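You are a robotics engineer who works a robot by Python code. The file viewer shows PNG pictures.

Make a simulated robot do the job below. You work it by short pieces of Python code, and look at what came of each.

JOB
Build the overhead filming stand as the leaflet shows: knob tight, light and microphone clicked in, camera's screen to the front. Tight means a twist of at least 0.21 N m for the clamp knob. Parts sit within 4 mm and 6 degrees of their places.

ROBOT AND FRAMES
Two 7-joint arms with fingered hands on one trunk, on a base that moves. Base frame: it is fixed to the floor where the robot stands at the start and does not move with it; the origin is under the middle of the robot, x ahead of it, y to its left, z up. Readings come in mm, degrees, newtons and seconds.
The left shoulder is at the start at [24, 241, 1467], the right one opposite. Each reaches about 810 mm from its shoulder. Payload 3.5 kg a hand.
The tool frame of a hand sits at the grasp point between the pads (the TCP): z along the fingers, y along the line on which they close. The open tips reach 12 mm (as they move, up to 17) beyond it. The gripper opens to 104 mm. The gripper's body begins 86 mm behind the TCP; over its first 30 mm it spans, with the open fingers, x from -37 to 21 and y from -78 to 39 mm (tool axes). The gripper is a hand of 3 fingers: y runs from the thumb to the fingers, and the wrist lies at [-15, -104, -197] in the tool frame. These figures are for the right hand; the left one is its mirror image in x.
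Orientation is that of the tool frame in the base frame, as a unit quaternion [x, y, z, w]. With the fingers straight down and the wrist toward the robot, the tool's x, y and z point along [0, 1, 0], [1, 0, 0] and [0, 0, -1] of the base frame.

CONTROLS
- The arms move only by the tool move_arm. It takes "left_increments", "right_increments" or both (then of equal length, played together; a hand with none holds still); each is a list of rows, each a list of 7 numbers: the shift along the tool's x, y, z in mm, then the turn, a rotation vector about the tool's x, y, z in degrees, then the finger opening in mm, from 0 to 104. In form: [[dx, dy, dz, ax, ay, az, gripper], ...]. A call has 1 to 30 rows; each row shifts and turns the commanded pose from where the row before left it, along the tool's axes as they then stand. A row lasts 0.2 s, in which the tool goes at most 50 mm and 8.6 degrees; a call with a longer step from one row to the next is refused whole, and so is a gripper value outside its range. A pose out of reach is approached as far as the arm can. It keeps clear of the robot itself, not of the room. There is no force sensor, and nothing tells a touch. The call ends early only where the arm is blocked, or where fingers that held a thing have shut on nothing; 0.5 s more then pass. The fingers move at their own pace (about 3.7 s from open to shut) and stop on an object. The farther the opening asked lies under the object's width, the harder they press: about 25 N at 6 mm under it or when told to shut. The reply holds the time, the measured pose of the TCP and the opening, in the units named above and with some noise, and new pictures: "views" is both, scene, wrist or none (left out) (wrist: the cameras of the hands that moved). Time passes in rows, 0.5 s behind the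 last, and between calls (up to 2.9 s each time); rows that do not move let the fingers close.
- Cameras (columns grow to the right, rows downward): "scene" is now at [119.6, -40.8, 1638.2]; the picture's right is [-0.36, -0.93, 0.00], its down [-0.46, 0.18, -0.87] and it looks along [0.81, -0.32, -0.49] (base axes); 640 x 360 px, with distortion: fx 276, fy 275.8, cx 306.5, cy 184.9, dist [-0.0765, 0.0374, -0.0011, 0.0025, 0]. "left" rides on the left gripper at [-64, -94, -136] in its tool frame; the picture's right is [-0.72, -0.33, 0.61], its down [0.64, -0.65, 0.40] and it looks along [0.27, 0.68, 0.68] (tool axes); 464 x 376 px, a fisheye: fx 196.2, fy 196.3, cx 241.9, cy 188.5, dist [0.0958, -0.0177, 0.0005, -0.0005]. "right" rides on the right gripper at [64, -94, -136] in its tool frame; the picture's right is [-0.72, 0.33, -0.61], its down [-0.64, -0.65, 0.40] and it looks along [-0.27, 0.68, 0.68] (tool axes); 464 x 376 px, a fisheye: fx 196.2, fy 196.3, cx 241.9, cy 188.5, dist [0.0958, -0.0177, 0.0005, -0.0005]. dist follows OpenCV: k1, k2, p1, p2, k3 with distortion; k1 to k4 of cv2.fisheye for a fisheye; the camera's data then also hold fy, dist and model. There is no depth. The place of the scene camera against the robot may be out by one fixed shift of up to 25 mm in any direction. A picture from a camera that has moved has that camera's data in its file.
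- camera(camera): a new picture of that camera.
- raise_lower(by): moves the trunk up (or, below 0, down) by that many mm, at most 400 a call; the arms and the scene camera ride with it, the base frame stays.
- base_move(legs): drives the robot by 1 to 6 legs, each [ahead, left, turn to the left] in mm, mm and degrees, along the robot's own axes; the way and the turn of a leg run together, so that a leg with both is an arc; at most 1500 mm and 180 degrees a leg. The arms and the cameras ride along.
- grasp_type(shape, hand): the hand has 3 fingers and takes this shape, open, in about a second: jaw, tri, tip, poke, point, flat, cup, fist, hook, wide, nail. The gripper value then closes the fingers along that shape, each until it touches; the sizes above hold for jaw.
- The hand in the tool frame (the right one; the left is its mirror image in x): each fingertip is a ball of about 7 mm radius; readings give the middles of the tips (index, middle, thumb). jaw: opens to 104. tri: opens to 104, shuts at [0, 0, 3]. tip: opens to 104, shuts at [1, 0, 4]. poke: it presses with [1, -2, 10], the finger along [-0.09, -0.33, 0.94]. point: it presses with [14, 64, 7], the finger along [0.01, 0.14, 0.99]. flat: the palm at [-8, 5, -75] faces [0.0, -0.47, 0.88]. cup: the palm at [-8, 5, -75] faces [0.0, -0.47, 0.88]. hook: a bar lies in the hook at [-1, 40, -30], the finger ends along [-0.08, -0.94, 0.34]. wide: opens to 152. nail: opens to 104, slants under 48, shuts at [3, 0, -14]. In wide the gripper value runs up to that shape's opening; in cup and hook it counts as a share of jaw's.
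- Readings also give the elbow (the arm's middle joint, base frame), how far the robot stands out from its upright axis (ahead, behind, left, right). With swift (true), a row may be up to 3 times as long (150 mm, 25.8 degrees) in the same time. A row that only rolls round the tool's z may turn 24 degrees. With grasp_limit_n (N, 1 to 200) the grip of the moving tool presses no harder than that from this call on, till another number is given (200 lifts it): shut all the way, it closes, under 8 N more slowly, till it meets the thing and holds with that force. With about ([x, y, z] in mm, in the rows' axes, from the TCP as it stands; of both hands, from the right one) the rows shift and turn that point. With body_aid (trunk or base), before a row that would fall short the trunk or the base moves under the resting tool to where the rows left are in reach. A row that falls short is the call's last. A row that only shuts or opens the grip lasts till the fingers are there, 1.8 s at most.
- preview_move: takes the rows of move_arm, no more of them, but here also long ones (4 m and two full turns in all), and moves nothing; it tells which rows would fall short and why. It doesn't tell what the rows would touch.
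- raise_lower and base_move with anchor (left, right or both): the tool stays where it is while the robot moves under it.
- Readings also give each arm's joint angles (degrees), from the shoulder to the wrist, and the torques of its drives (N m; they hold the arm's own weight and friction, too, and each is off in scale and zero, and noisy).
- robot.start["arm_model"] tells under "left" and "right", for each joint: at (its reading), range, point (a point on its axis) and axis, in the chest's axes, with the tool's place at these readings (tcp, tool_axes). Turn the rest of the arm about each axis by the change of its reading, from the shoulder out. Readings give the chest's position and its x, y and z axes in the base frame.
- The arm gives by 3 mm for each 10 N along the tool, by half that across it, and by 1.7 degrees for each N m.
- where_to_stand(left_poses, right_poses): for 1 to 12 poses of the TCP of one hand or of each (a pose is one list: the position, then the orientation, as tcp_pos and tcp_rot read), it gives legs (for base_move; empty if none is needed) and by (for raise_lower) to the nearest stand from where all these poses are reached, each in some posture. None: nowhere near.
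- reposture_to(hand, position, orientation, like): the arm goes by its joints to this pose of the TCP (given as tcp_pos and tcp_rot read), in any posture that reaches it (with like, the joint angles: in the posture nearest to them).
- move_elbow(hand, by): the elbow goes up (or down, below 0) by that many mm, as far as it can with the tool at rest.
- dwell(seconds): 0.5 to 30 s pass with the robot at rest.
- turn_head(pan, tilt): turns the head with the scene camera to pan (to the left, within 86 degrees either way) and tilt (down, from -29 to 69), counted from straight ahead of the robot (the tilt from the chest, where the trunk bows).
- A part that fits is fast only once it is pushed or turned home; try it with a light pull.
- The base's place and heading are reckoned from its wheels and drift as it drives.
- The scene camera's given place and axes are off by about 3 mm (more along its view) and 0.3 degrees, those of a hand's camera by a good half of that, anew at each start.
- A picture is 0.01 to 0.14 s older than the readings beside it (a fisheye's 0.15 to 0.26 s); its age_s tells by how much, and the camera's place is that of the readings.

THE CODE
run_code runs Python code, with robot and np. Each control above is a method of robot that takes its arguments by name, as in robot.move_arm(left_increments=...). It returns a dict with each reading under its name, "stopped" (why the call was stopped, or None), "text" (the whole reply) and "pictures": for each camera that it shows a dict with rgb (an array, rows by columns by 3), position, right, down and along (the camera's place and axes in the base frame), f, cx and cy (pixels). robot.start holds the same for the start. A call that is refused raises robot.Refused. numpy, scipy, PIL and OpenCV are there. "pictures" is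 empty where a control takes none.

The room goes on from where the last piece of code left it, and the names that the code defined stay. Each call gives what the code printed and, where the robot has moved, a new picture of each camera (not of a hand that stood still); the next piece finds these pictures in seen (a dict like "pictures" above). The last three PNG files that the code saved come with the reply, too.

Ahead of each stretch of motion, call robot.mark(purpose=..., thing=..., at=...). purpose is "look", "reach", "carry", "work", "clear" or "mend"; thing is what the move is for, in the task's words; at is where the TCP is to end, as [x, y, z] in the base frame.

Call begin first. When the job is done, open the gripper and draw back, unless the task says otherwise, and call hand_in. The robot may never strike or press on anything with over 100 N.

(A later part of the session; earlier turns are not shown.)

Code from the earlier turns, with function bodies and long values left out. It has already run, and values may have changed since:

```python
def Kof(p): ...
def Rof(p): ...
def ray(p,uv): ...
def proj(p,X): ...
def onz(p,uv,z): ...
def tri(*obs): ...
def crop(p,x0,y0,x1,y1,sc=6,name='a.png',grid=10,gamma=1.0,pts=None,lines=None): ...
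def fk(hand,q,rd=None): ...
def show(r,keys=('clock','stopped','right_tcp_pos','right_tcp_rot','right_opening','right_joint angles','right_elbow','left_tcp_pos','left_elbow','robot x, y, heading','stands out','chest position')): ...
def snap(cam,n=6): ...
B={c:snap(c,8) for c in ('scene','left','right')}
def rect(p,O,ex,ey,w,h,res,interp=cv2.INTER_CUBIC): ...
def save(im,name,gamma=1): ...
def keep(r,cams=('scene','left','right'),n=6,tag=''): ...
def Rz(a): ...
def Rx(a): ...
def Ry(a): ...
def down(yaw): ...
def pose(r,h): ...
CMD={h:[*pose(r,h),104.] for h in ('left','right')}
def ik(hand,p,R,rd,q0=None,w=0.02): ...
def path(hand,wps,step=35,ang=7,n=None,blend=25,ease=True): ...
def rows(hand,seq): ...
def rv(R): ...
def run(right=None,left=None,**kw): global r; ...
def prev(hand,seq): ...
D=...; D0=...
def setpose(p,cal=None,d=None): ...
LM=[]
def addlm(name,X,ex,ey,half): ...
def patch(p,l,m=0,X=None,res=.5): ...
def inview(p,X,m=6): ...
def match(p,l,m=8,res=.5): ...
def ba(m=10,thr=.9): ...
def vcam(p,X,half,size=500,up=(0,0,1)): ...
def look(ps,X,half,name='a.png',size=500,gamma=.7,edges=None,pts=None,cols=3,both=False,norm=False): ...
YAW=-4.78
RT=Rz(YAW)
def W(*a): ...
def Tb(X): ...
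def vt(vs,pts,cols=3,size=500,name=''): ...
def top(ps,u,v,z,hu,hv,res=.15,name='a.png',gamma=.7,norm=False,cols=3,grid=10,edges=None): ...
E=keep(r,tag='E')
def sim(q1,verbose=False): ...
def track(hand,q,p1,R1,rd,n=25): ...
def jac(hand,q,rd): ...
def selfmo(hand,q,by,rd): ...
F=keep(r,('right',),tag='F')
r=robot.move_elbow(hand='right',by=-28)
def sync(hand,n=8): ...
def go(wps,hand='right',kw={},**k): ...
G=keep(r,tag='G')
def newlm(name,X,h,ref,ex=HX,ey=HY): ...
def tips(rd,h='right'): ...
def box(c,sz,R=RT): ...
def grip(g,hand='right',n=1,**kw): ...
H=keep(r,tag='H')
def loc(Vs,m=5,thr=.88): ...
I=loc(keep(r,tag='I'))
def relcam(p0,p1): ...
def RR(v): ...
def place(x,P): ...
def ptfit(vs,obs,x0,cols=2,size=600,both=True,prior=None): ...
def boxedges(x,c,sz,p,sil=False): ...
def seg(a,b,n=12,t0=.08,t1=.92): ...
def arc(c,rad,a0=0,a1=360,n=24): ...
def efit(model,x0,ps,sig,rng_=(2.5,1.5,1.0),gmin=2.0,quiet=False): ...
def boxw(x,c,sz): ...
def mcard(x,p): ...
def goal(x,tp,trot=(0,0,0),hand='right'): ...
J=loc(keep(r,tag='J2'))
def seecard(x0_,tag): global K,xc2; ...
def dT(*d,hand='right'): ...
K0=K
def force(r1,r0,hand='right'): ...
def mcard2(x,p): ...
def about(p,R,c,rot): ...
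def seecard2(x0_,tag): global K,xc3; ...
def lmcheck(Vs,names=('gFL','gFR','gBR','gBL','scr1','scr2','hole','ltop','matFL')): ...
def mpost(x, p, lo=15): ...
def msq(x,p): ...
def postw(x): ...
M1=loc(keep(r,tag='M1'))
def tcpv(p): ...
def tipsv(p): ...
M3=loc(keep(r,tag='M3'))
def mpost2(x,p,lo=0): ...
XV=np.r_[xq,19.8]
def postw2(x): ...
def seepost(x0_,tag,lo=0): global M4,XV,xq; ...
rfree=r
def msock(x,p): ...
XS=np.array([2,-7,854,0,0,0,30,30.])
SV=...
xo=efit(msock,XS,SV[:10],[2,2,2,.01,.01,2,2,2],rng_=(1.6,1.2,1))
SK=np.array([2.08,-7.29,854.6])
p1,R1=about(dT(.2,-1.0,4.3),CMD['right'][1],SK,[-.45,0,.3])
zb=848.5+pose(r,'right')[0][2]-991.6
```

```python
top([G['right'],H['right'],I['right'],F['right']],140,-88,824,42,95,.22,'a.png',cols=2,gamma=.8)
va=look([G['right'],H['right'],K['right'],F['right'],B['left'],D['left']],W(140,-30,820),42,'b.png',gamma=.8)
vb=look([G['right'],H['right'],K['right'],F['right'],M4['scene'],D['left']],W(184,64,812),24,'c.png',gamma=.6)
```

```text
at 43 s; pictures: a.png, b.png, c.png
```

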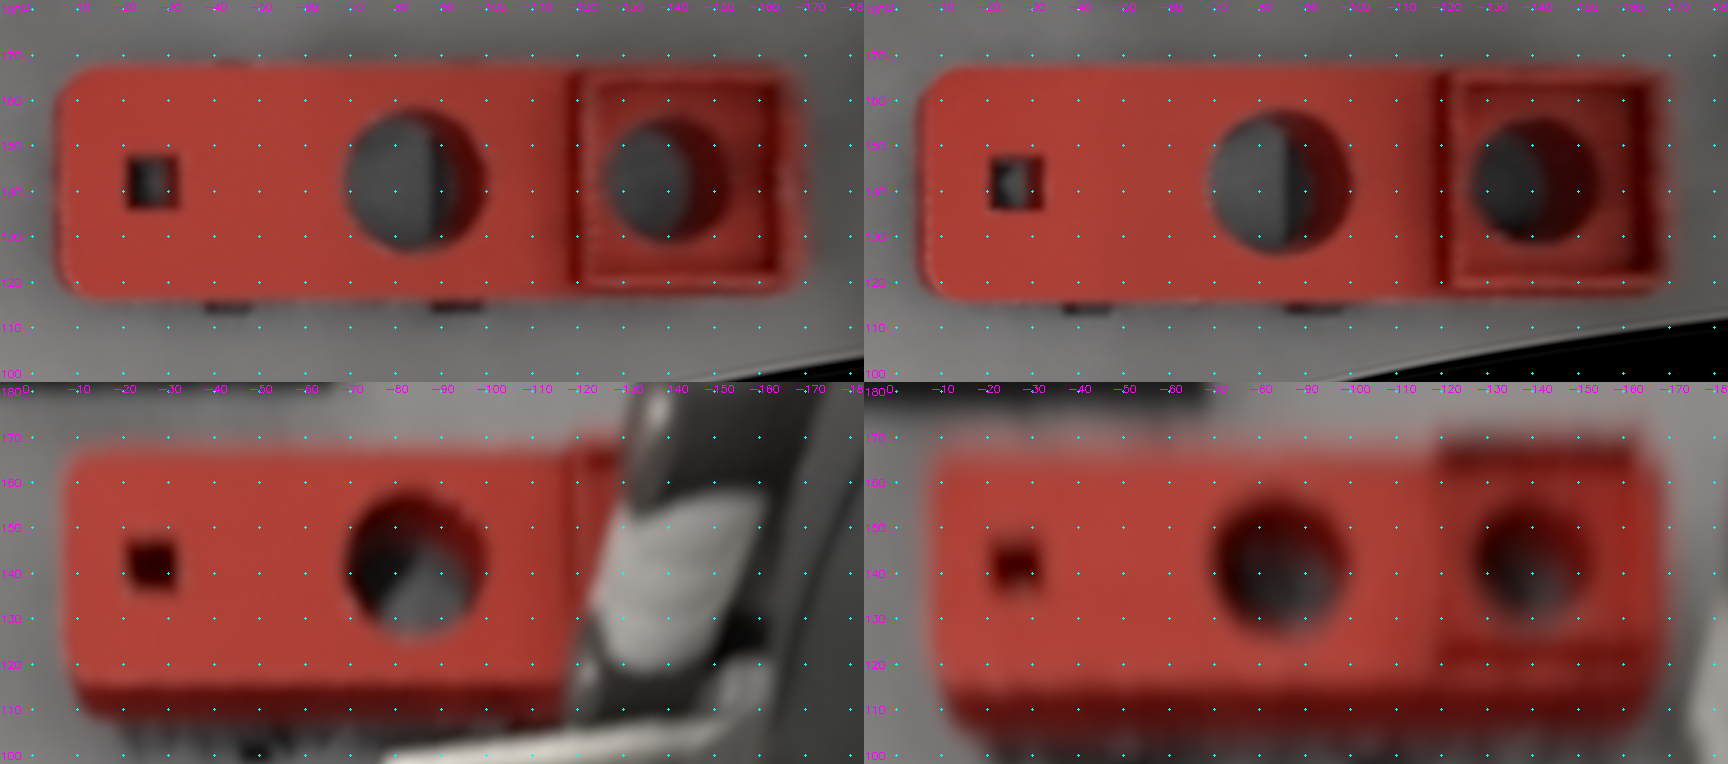

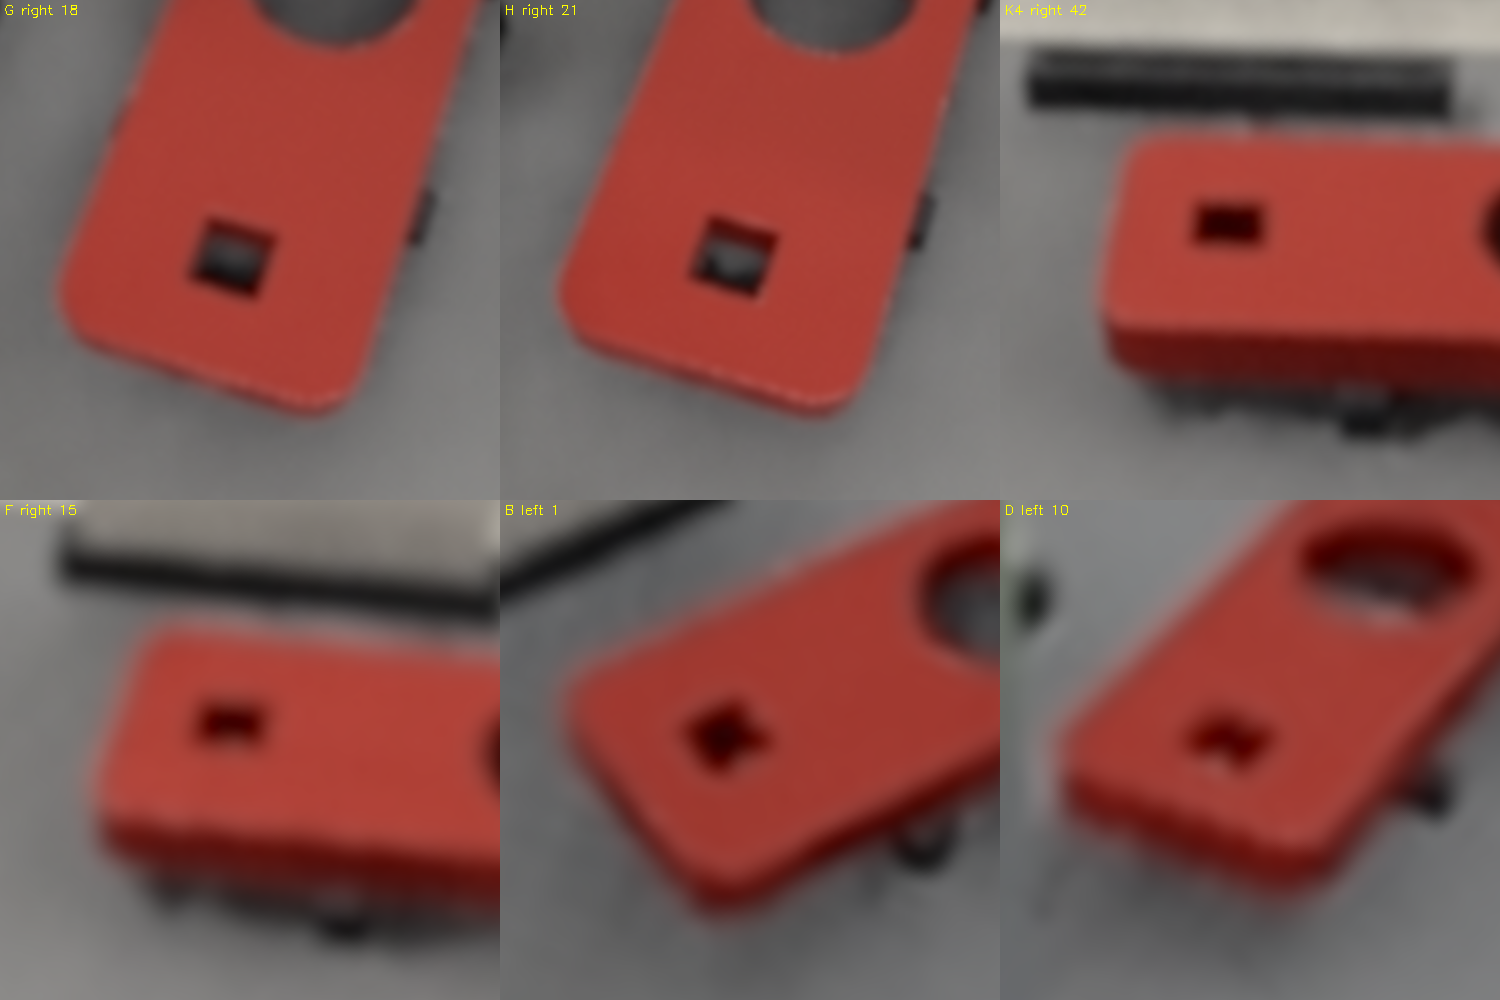

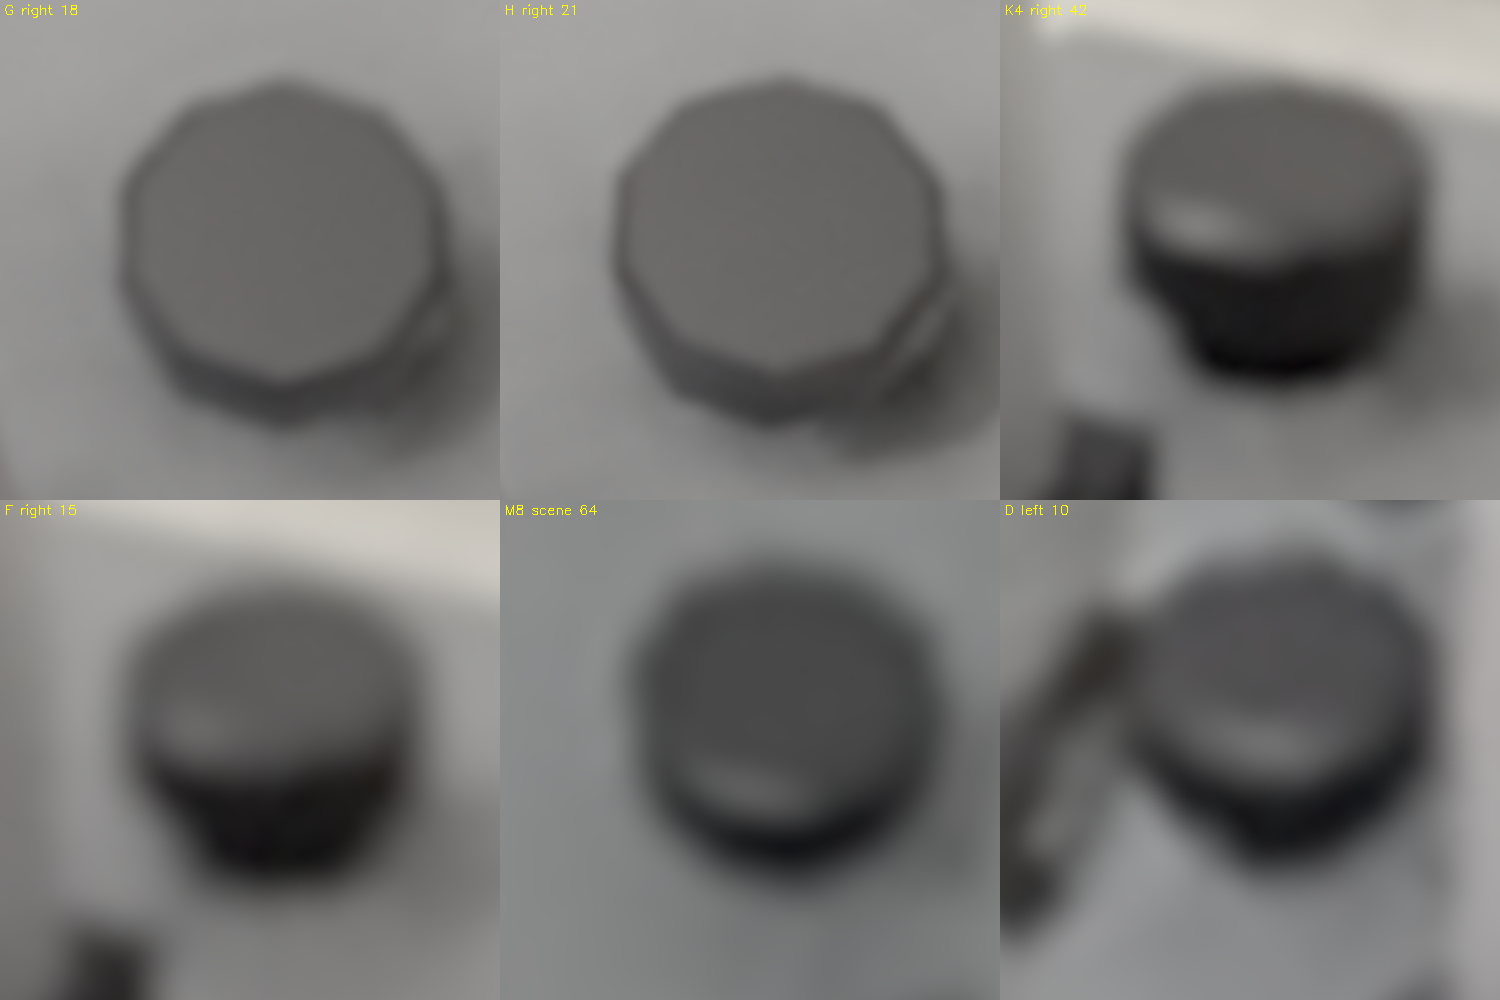

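```python
# origin: centre of the square hole on the top face; extra: hole, width, v light, d light, v cam, d cam, thickness
def marm(x,p):
    a=x[6]/2;w=x[7]/2;c=[[a,a,0],[a,-a,0],[-a,-a,0],[-a,a,0]]
    o=[seg(c[i],c[(i+1)%4],6,.2,.8) for i in range(4)]+[seg([w,10,0],[w,-85,0],20),seg([-w,10,0],[-w,-85,0],20),arc([0,x[8],0],x[9]/2,n=30),arc([0,x[10],0],x[11]/2,n=24)]
    if Tb(p['position'])[0]<20:o.append(seg([-w,10,-x[12]],[-w,-85,-x[12]],20))
    return np.vstack(o)
xa=efit(marm,[141.8,-26.4,824,0,0,0,12.4,52,-58,32,-114,28,12],[G['right'],H['right'],E['right'],F['right'],M1['right'],B['left'],D['left'],K['right']],[1,1,1,.3,.3,1,1,1,1,1,1,1,1],rng_=(1.5,1,1))
robot.mark(purpose='clear',thing='post',at=W(0,-3,1005).tolist())
grip(40)
robot.mark(purpose='reach',thing='red arm',at=W(142,-70,822).tolist())
go([(W(2,-40,975),None,60),(W(40,-66,950),None,72),(W(135,-70,885),down(YAW),72),(W(142.2,-70,848),None,72)],step=30,ang=4,blend=18)
N1=loc(keep(r,tag='N1'));print(Tb(tcpv(N1['right'])[0]),Tb(tipsv(N1['right'])))
def armw(x): return boxw(x,[0,-60,-6],[52,160,12])+boxw(x,[0,0,0],[12.4,12.4,0])+[place(x,arc([0,xa[8],0],xa[9]/2,0,359,30)[:,:3]),place(x,arc([0,xa[10],0],xa[11]/2,0,359,30)[:,:3])]
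look([N1['right'],N1['left'],N1['scene']],W(142,-70,830),70,'a.png',gamma=1,edges=armw(xa),pts=tipsv(N1['right']),size=600);
```

```text
efit [ 141.77  -26.58  823.58   -0.09    0.56    0.23   11.58   52.33  -57.81   31.44 -113.75   27.47   10.91] sd [0.05 0.06 0.1  0.09 0.15 0.05 0.08 0.08 0.08 0.08 0.16 0.11 0.15] 
    [(116, 118, 0.2), (118, 118, 0.2), (118, 118, 0.15), (131, 138, 0.25), (114, 118, 0.15), (137, 138, 0.15), (126, 138, 0.15), (108, 138, 0.15)]
t 44.5 stopped None {"right joints allow a turn about the tool's z of": [50.0, -240.0]}
right at [ 720.4 -401.9  952.7] err [-0.34 -0.1  -0.71] rot err [0.1  0.07 0.08] open 40.3 elbow [373.8, -546.3, 1110.1]
  q [10.4, 55.7, -28.1, 135.0, 24.0, -73.0, 45.8] tau [5.5, 5.2, 4.39, 2.32, -0.73, 0.44, -0.13] tips [[5.9, 26.7, 4.1], [-10.5, 26.9, 2.7], [-1.7, -26.7, 3.3]] chest [433.1, -66.3, 1288.9]
t 46.9 stopped None {"right joints allow a turn about the tool's z of": [120.0, -70.0]}
right at [ 858.  -481.5  846.8] err [-0.17 -0.39 -1.2 ] rot err [0.25 0.07 0.16] open 68.8 elbow [472.4, -506.3, 1077.2]
  q [31.0, 38.5, -36.2, 83.1, 36.4, -51.4, 16.0] tau [8.12, 4.27, 4.72, 2.94, -0.34, 0.67, -0.16] tips [[6.2, 43.3, 3.9], [-10.5, 43.3, 2.5], [0.4, -43.8, 3.0]] chest [433.0, -66.3, 1288.9]
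  T [142.06 -70.41 846.8 ] cmd [142.2 -70.  848. ]
loc scene 32 [ 0.04  0.04 -0.13 -0.01 -0.   -0.  ] 0.04
loc left 22 [ 0.51 -0.11 -0.5   0.07  0.12  0.12] 0.09
loc right 18 [-0.09 -0.48 -1.83  0.07 -0.01  0.12] 0.12
[141.22 -69.34 848.18] [[184.51 -63.03 844.3 ]
 [184.54 -79.74 845.6 ]
 [ 97.42 -69.02 845.19]]
at 47 s; pictures: scene, right, a.png
```

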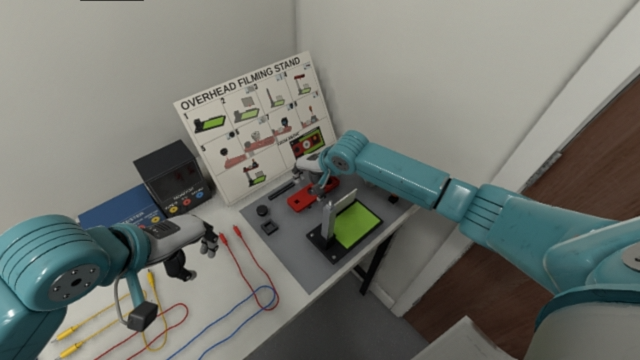

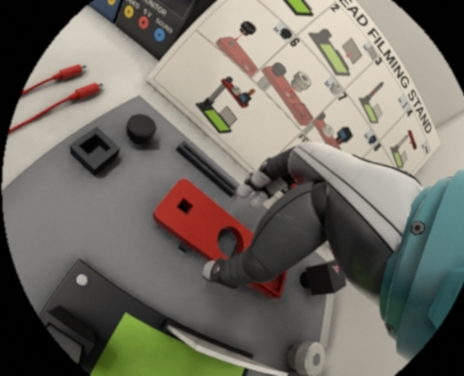

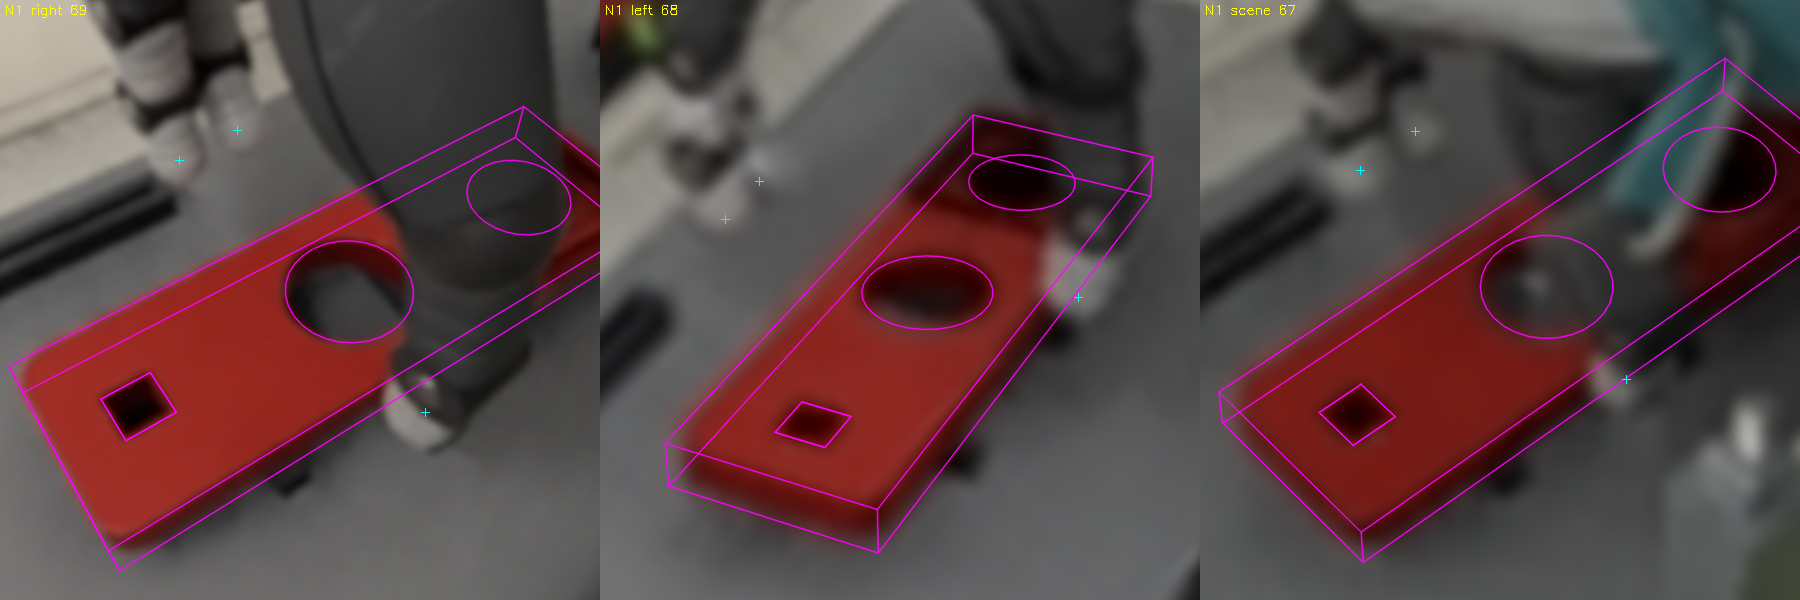

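```python
cp=N1['right']['position'];print(Tb(cp))
va=look([N1['left'],N1['scene']],W(25,-5,990),55,'a.png',gamma=.8,pts=[cp]+[W(u,0,z) for u in (10,20,30) for z in (980,1000,1020)],size=700);
```

```text
[ 48.43  -7.69 983.73]
at 47 s; pictures: a.png
```

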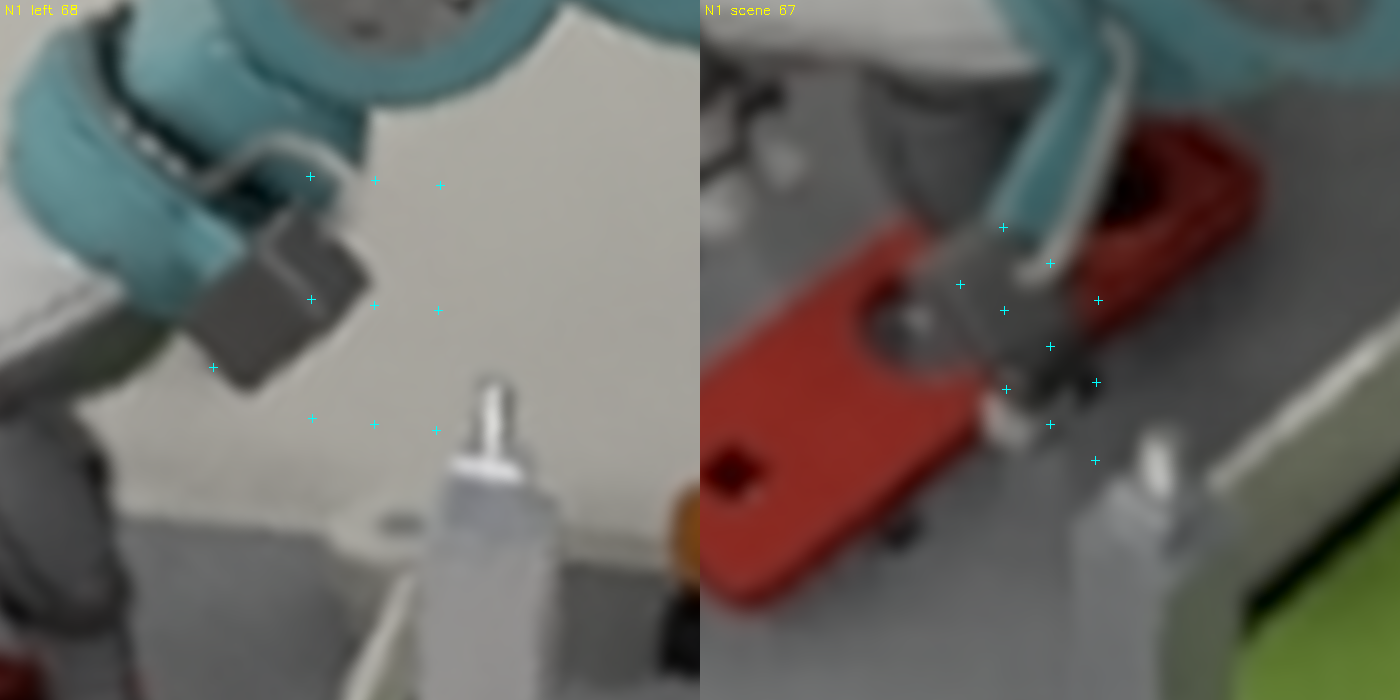

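```python
sq=path('right',[(dT(.6,-.5,-27.3),None,72)],step=12);sq+=[(sq[-1][0],sq[-1][1],42)]*2
run(right=sq)
N2=loc(keep(r,tag='N2'));print(Tb(tcpv(N2['right'])[0]),Tb(tipsv(N2['right'])))
for l in LM:
    if l['name'] in('hole','sock'): l['until']=0
look([N2['right'],N2['left'],N2['scene']],W(142,-70,830),60,'a.png',gamma=1,edges=armw(xa),pts=tipsv(N2['right']),size=600);
```

```text
t 49.6 stopped None {"right joints allow a turn about the tool's z of": [110.0, -60.0]}
right at [ 857.6 -483.3  819.7] err [-1.13 -1.65 -1.  ] rot err [ 0.16 -0.01  0.16] open 44.0 elbow [477.5, -495.9, 1072.2]
  q [30.6, 36.3, -37.0, 77.6, 35.9, -47.0, 14.1] tau [8.49, 4.46, 4.04, 2.89, -0.12, 0.61, -0.16] tips [[5.5, 30.8, 3.9], [-11.3, 31.4, 3.9], [-0.3, -29.8, 3.4]] chest [433.1, -66.3, 1288.9]
loc scene 33 [ 0.05  0.05 -0.19 -0.   -0.   -0.  ] 0.04
loc left 24 [ 0.57 -0.07 -0.56  0.1   0.11  0.11] 0.11
loc right 15 [-2.14  0.16 -0.93  0.    0.02  0.04] 0.18
[140.38 -70.56 818.98] [[171.17 -64.98 815.1 ]
 [171.81 -81.78 815.05]
 [110.59 -70.91 815.57]]
at 50 s; pictures: scene, right, a.png
```

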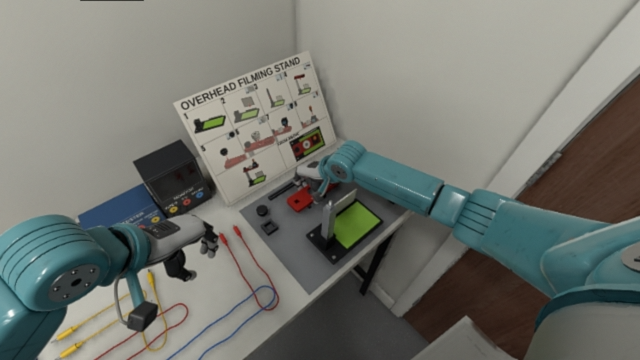

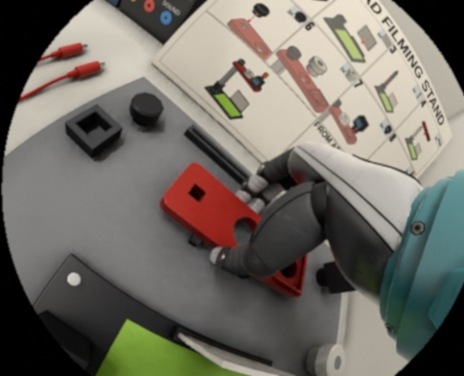

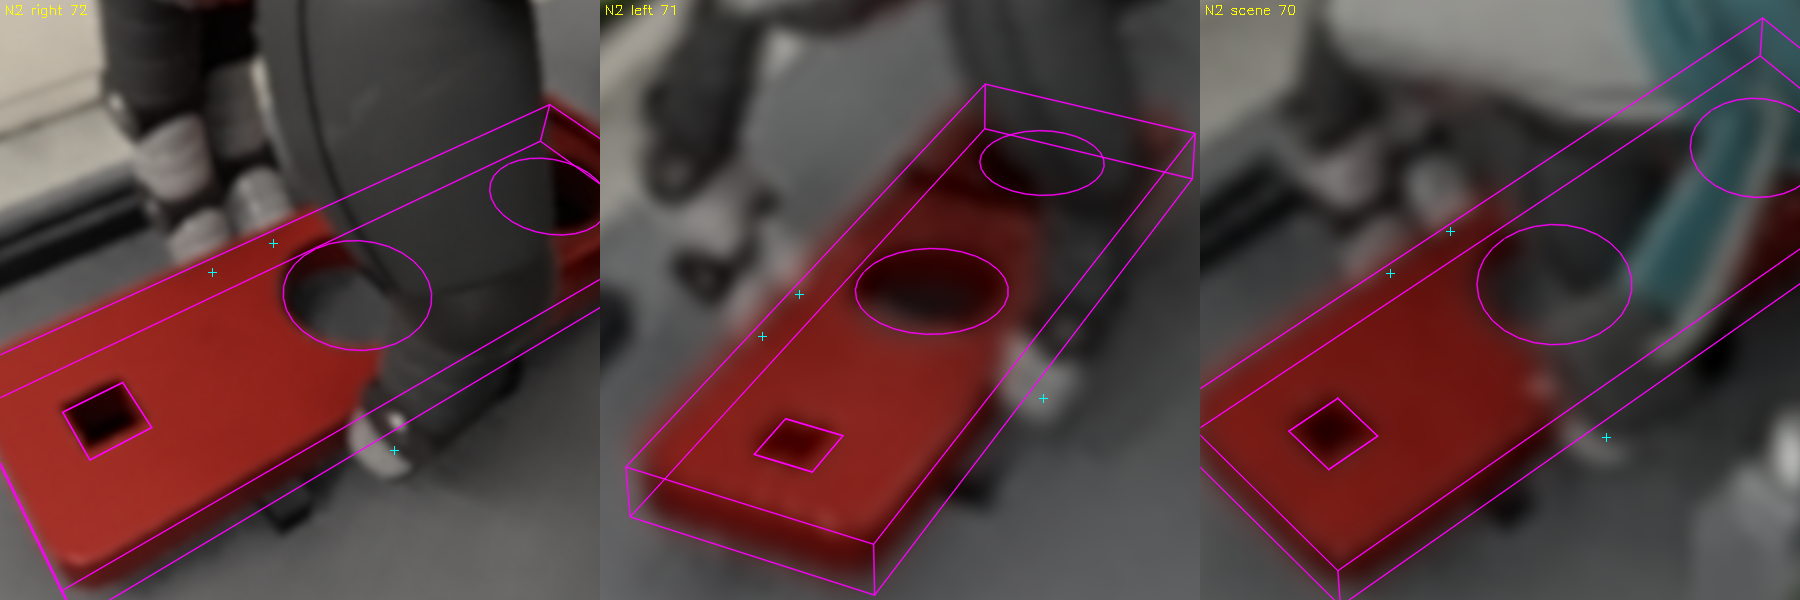

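```python
robot.mark(purpose='carry',thing='red arm',at=W(2,-51,969).tolist())
go([(dT(0,0,12),None,36),(dT(0,0,55),None,36),(W(85,-58,990),None,36)],step=22,blend=25)
N3=loc(keep(r,tag='N3'))
def moved(x,p0,p1):
    f_,Rr=relcam(p0,p1);y=np.array(x,float);y[:3]=Tb(f_(W(x[:3])));y[3:6]=rv(RT.T@Rr@RT@RR(x[3:6]));return y
xb=moved(xa,N2['right'],N3['right']);print(xb)
va=look([N3['right'],N3['left'],N3['scene']],place(xb,[0,-40,0]),70,'a.png',gamma=1,edges=armw(xb),size=600,both=True,cols=2);
```

```text
t 52.0 stopped None {"right joints allow a turn about the tool's z of": [60.0, -190.0]}
right at [ 803.1 -464.7  988.5] err [ 0.93 -0.32 -1.5 ] rot err [0.25 0.07 0.16] open 42.8 elbow [436.2, -553.8, 1125.0]
  q [30.9, 52.9, -29.0, 114.1, 43.8, -72.3, 28.2] tau [7.93, 5.97, 5.82, 1.85, -0.4, 0.61, -0.23] tips [[5.5, 30.8, 3.9], [-11.3, 31.4, 3.9], [-0.3, -29.8, 3.4]] chest [433.1, -66.3, 1289.0]
  T [ 85.95 -58.24 988.5 ] cmd [ 85. -58. 990.]
loc scene 30 [ 0.01  0.   -0.1  -0.01  0.   -0.  ] 0.03
loc left 24 [ 0.52 -0.13 -0.54  0.1   0.12  0.11] 0.08
loc right 20 [-0.41 -0.5   0.79 -0.04  0.07  0.03] 0.08
[  86.45  -14.19  991.98   -0.02    0.46    0.23   11.58   52.33  -57.81   31.44 -113.75   27.47   10.91]
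at 52 s; pictures: scene, right, a.png
```

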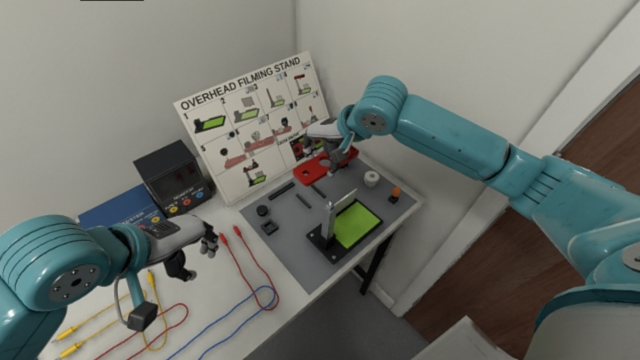

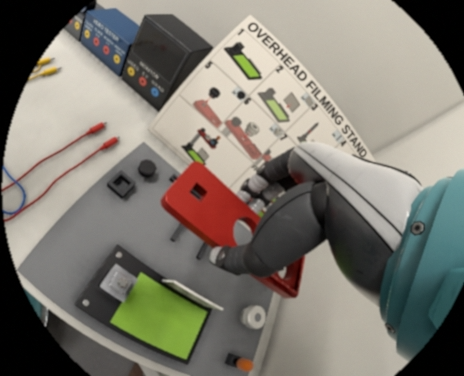

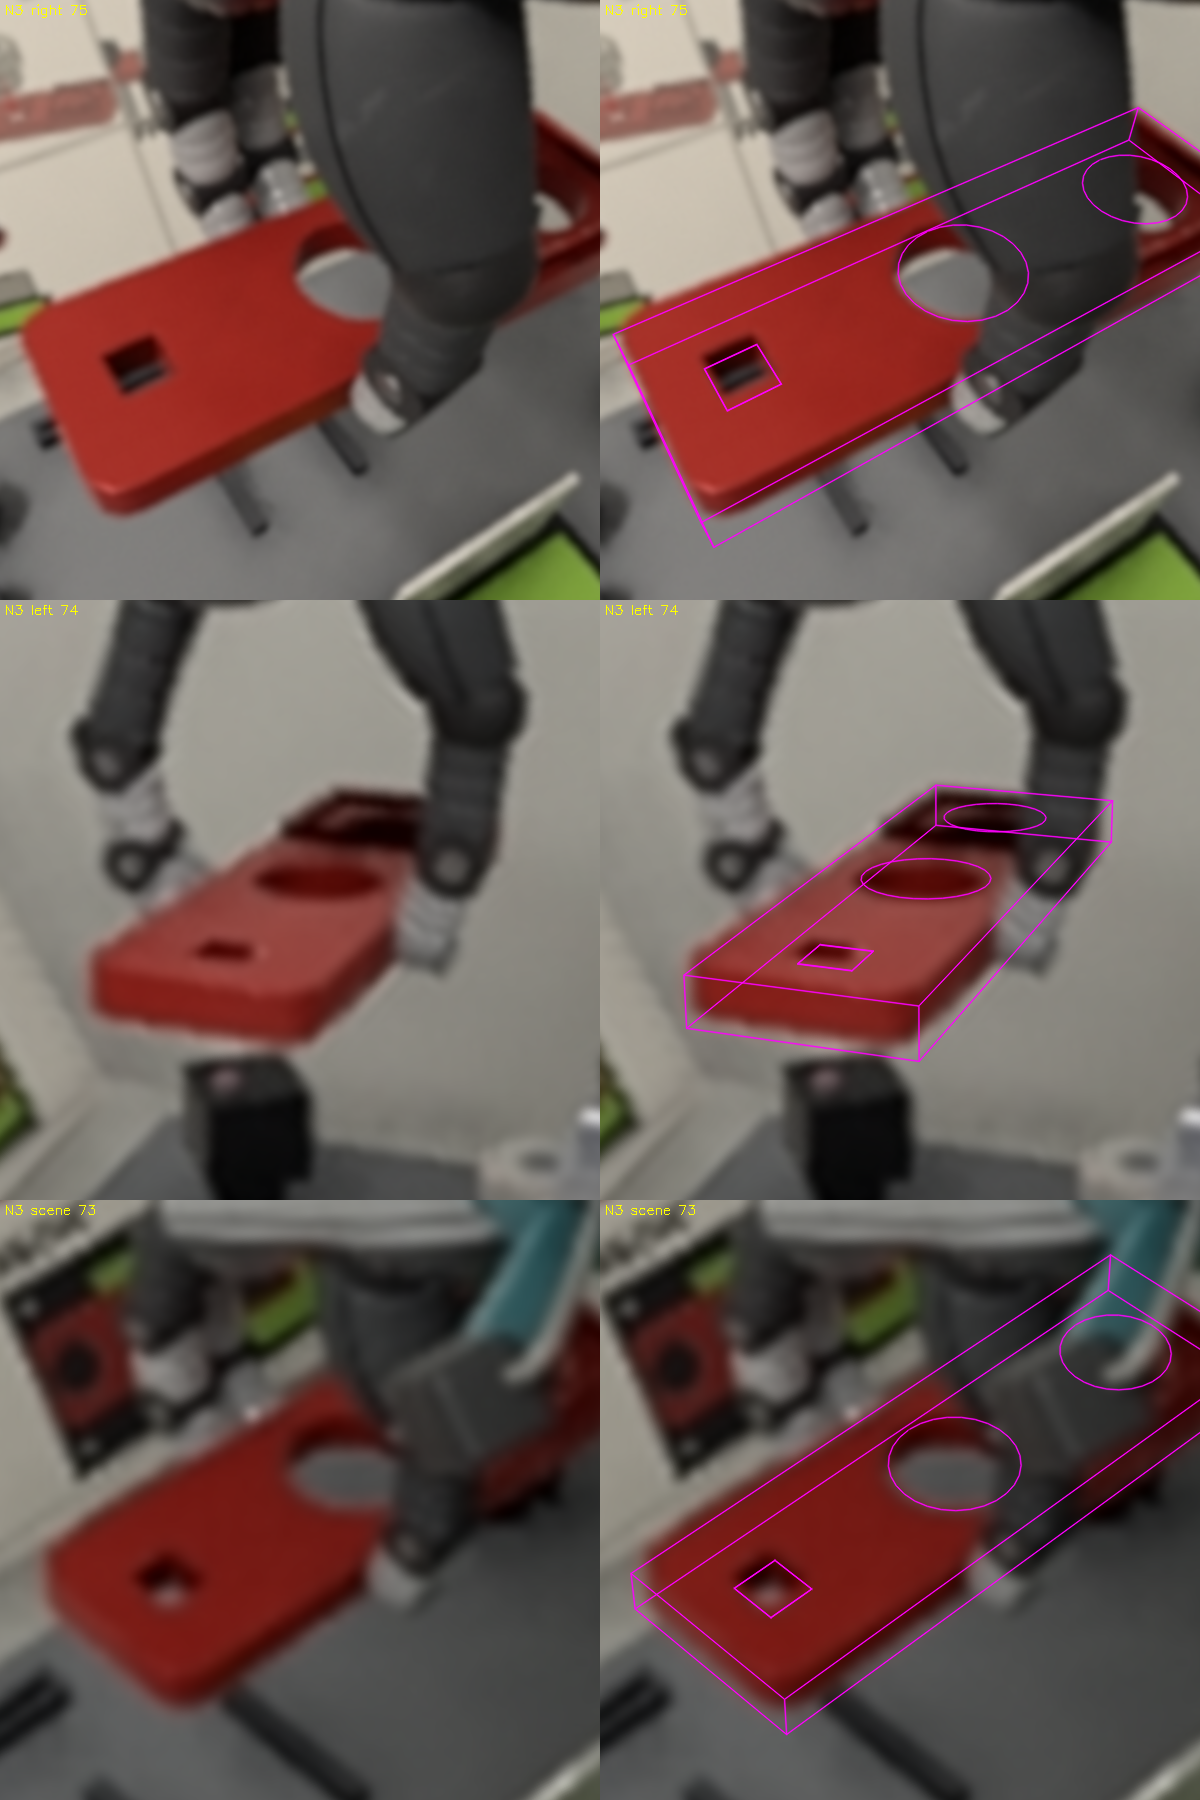

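```python
xb0=ptfit(va,[([0,0,0],(139,365)),([0,0,0],(226,951)),([0,0,0],(167,1579)),([0,xa[8],0],(320,880)),([6,6,0],(102,359)),([-6,6,0],(123,397)),([-6,-6,0],(176,371)),([6,-6,0],(153,335)),([0,xa[8]+15.7,0],(302,296))],xb[:6],prior=np.array([3,3,3,3,3,3]))
def marm2(x,p,hole=True):
    a=5.8;w=26.15;c=[[a,a,0],[a,-a,0],[-a,-a,0],[-a,a,0]];th=x[6];e=x[7]
    o=[seg([w,10,0],[w,-30,0],14),seg([-w,10,0],[-w,-28,0],14),seg([-w,10,-th],[-w,-28,-th],14),arc([0,xa[8],0],xa[9]/2,0,170,16)]
    if hole and p['cam']!='left':o+=[seg(c[i],c[(i+1)%4],6,.2,.8) for i in range(4)]
    if p['cam']=='left':o+=[seg([-16,e,0],[16,e,0],14),seg([-16,e,-th],[16,e,-th],14),arc([0,xa[8],0],xa[9]/2,180,350,12)]
    else:o+=[seg([-16,e,-th*(p['cam']=='scene')],[16,e,-th*(p['cam']=='scene')],14)]
    if p['cam']=='right':o+=[seg([-w,-95,-th],[-w,-130,-th],14)]
    return np.vstack(o)
xb=efit(marm2,np.r_[xb0,10.9,20],list(N3.values()),[2,2,2,3,3,3,1,1],rng_=(2.5,1.6,1.2,1))
def mtop(x,p):
    o=[]
    for (ax,sa,sb),e in boxedges(XV,[0,0,-50],[19.8,19.8,100],p).items():
        if ax==2 or e[0,2]==0:o.append(seg(e[0],e[1],14 if ax==2 else 8,.1,.9))
    return np.vstack(o)
XV=np.array([2.1,-7.1,962.3,0,0,0])
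xt=efit(mtop,XV,[N3['right'],N3['left'],N3['scene'],N1['left']],[1,1,1,.7,.7,2],rng_=(1.6,1.2,1))
look([N3['right'],N3['left'],N3['scene']],W(xt[:3])+[0,0,8],22,'b.png',gamma=1,edges=postw(xt),both=True,cols=2)
look([N3['right'],N3['left'],N3['scene']],place(xb,[0,-40,0]),70,'a.png',gamma=1,edges=armw(xb),size=600);
```

```text
ptfit [ 88.68 -14.48 992.96   2.06   1.4   -0.43] res [-1.  0.  0. -0. -0.  0. -0.  1. -0. -1. -0.  0. -0.  2. -0.  1.  3. -3.]
efit [ 89.13 -14.68 992.53   1.91  -0.17  -0.45  10.56  19.67] sd [0.08 0.08 0.1  0.16 0.17 0.1  0.12 0.12] 
    [(91, 96, 0.25), (98, 98, 0.1), (104, 110, 0.1)]
efit [  1.84  -7.5  963.85   0.05  -0.53   0.56] sd [0.07 0.08 0.14 0.09 0.1  0.27] 
    [(53, 60, 0.11), (57, 74, 0.21), (62, 74, 0.12), (65, 74, 0.3)]
at 52 s; pictures: b.png, a.png
```

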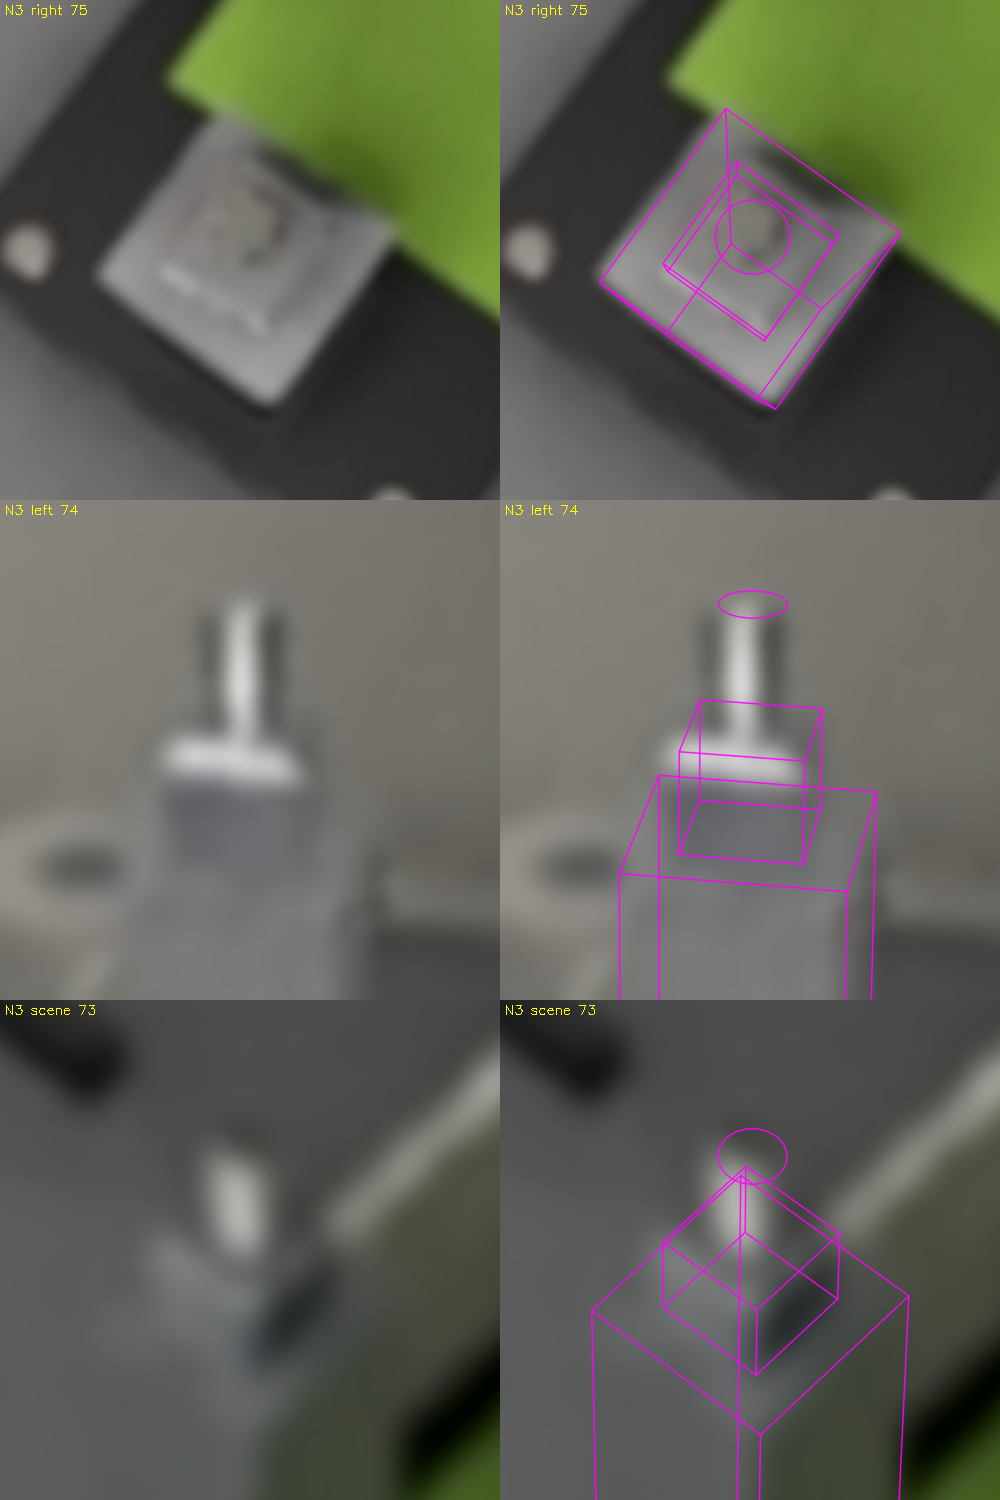

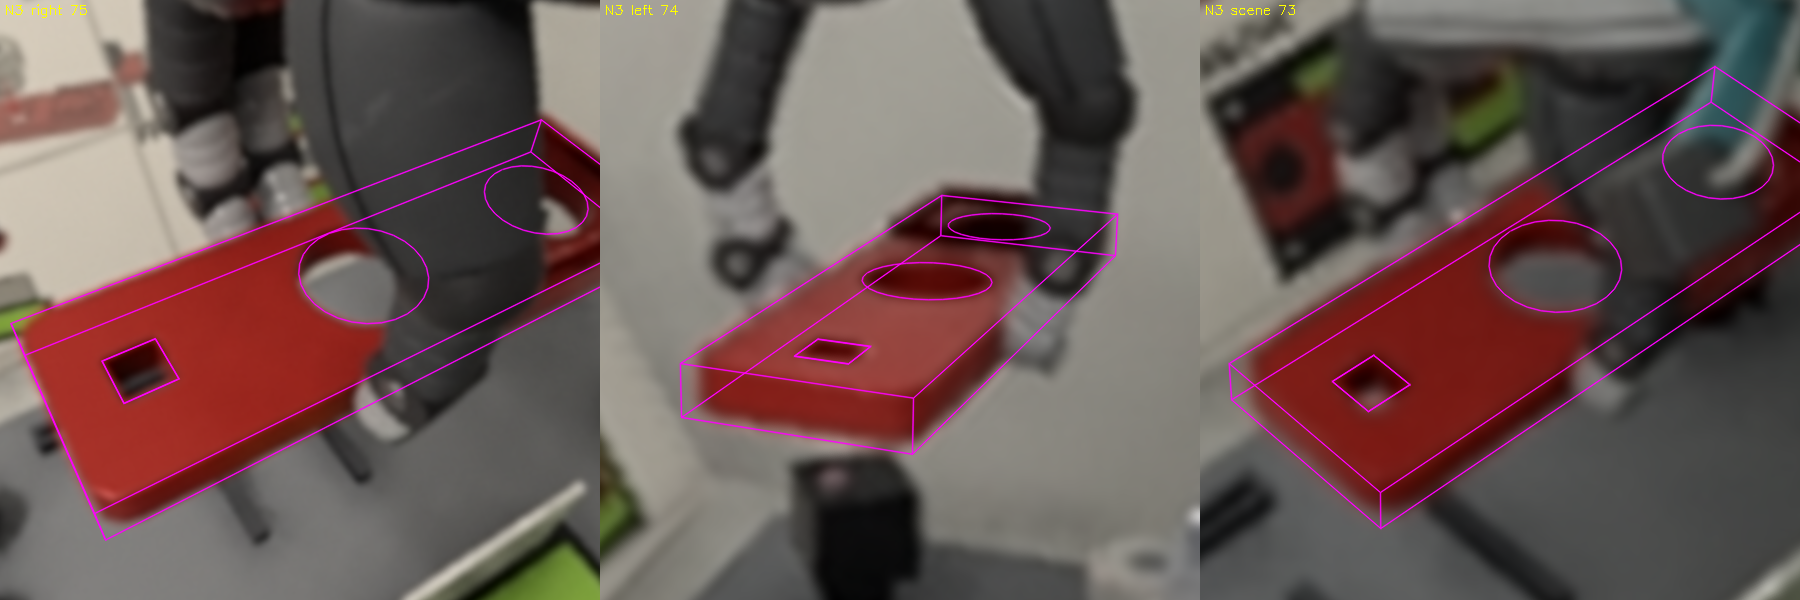

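```python
PT=np.array([2.3,-7.5,972.5])
def armw(x): return boxw(x,[0,-60,-5],[52,160,10])+boxw(x,[0,0,0],[12.4,12.4,0])+[place(x,arc([0,xa[8],0],xa[9]/2,0,359,30)[:,:3]),place(x,arc([0,xa[10],0],xa[11]/2,0,359,30)[:,:3])]
pa,Ra=goal(xb,PT+[45,0,33],(0,0,.3));pb,Rb=goal(xb,PT+[5,0,32],(0,0,.3));pc,Rc=goal(xb,PT+[0,0,26],(0,0,.3))
go([(pa,Ra,36),(pb,Rb,36),(pc,Rc,36)],step=18,blend=10)
def seearm(x0_,tag,hole=True):
    global N4,xb
    N4=loc(keep(r,tag=tag))
    xb=efit(lambda x,p:marm2(x,p,hole),np.r_[x0_[:6],10.56,19.67],list(N4.values()),[2,2,2,3,3,3,.2,.2],rng_=(2.5,1.6,1.2,1))
    return look([N4['right'],N4['left'],N4['scene']],W(PT)+[0,-10,5],42,'a.png',gamma=1,edges=armw(xb)+postw(np.r_[PT-[0,0,10],0,0,.4]),both=True,cols=2)
N4=N3
va=seearm(np.r_[PT+[0,0,26],0,0,.3],'N4')
```

```text
t 53.7 stopped None {"right joints allow a turn about the tool's z of": [50.0, -220.0]}
right at [ 715.2 -450.7  997.2] err [-1.59 -0.55 -0.23] rot err [ 0.12  0.24 -0.27] open 42.8 elbow [369.5, -578.7, 1171.9]
  q [13.9, 68.1, -21.3, 133.7, 42.9, -69.5, 39.9] tau [5.12, 6.96, 5.7, 1.38, -0.8, 0.59, -0.16] tips [[5.5, 30.8, 3.9], [-11.3, 31.4, 3.9], [-0.3, -29.8, 3.4]] chest [433.0, -66.4, 1289.0]
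  T [ -2.81 -51.61 997.2 ] cmd [ -1.27 -50.93 997.43]
loc scene 32 [ 0.03  0.06 -0.17 -0.   -0.    0.  ] 0.04
loc left 24 [ 0.57 -0.06 -0.75  0.12  0.11  0.1 ] 0.1
loc right 22 [ 1.66 -0.55  0.17  0.01  0.25  0.06] 0.11
efit [  3.44  -8.23 999.61  -0.86  -3.47  -0.71  10.7   19.85] sd [0.16 0.1  0.24 0.39 0.26 0.2  0.17 0.11] 
    [(48, 96, 0.3), (46, 98, 0.39), (97, 110, 0.15)]
at 54 s; pictures: scene, right, a.png
```

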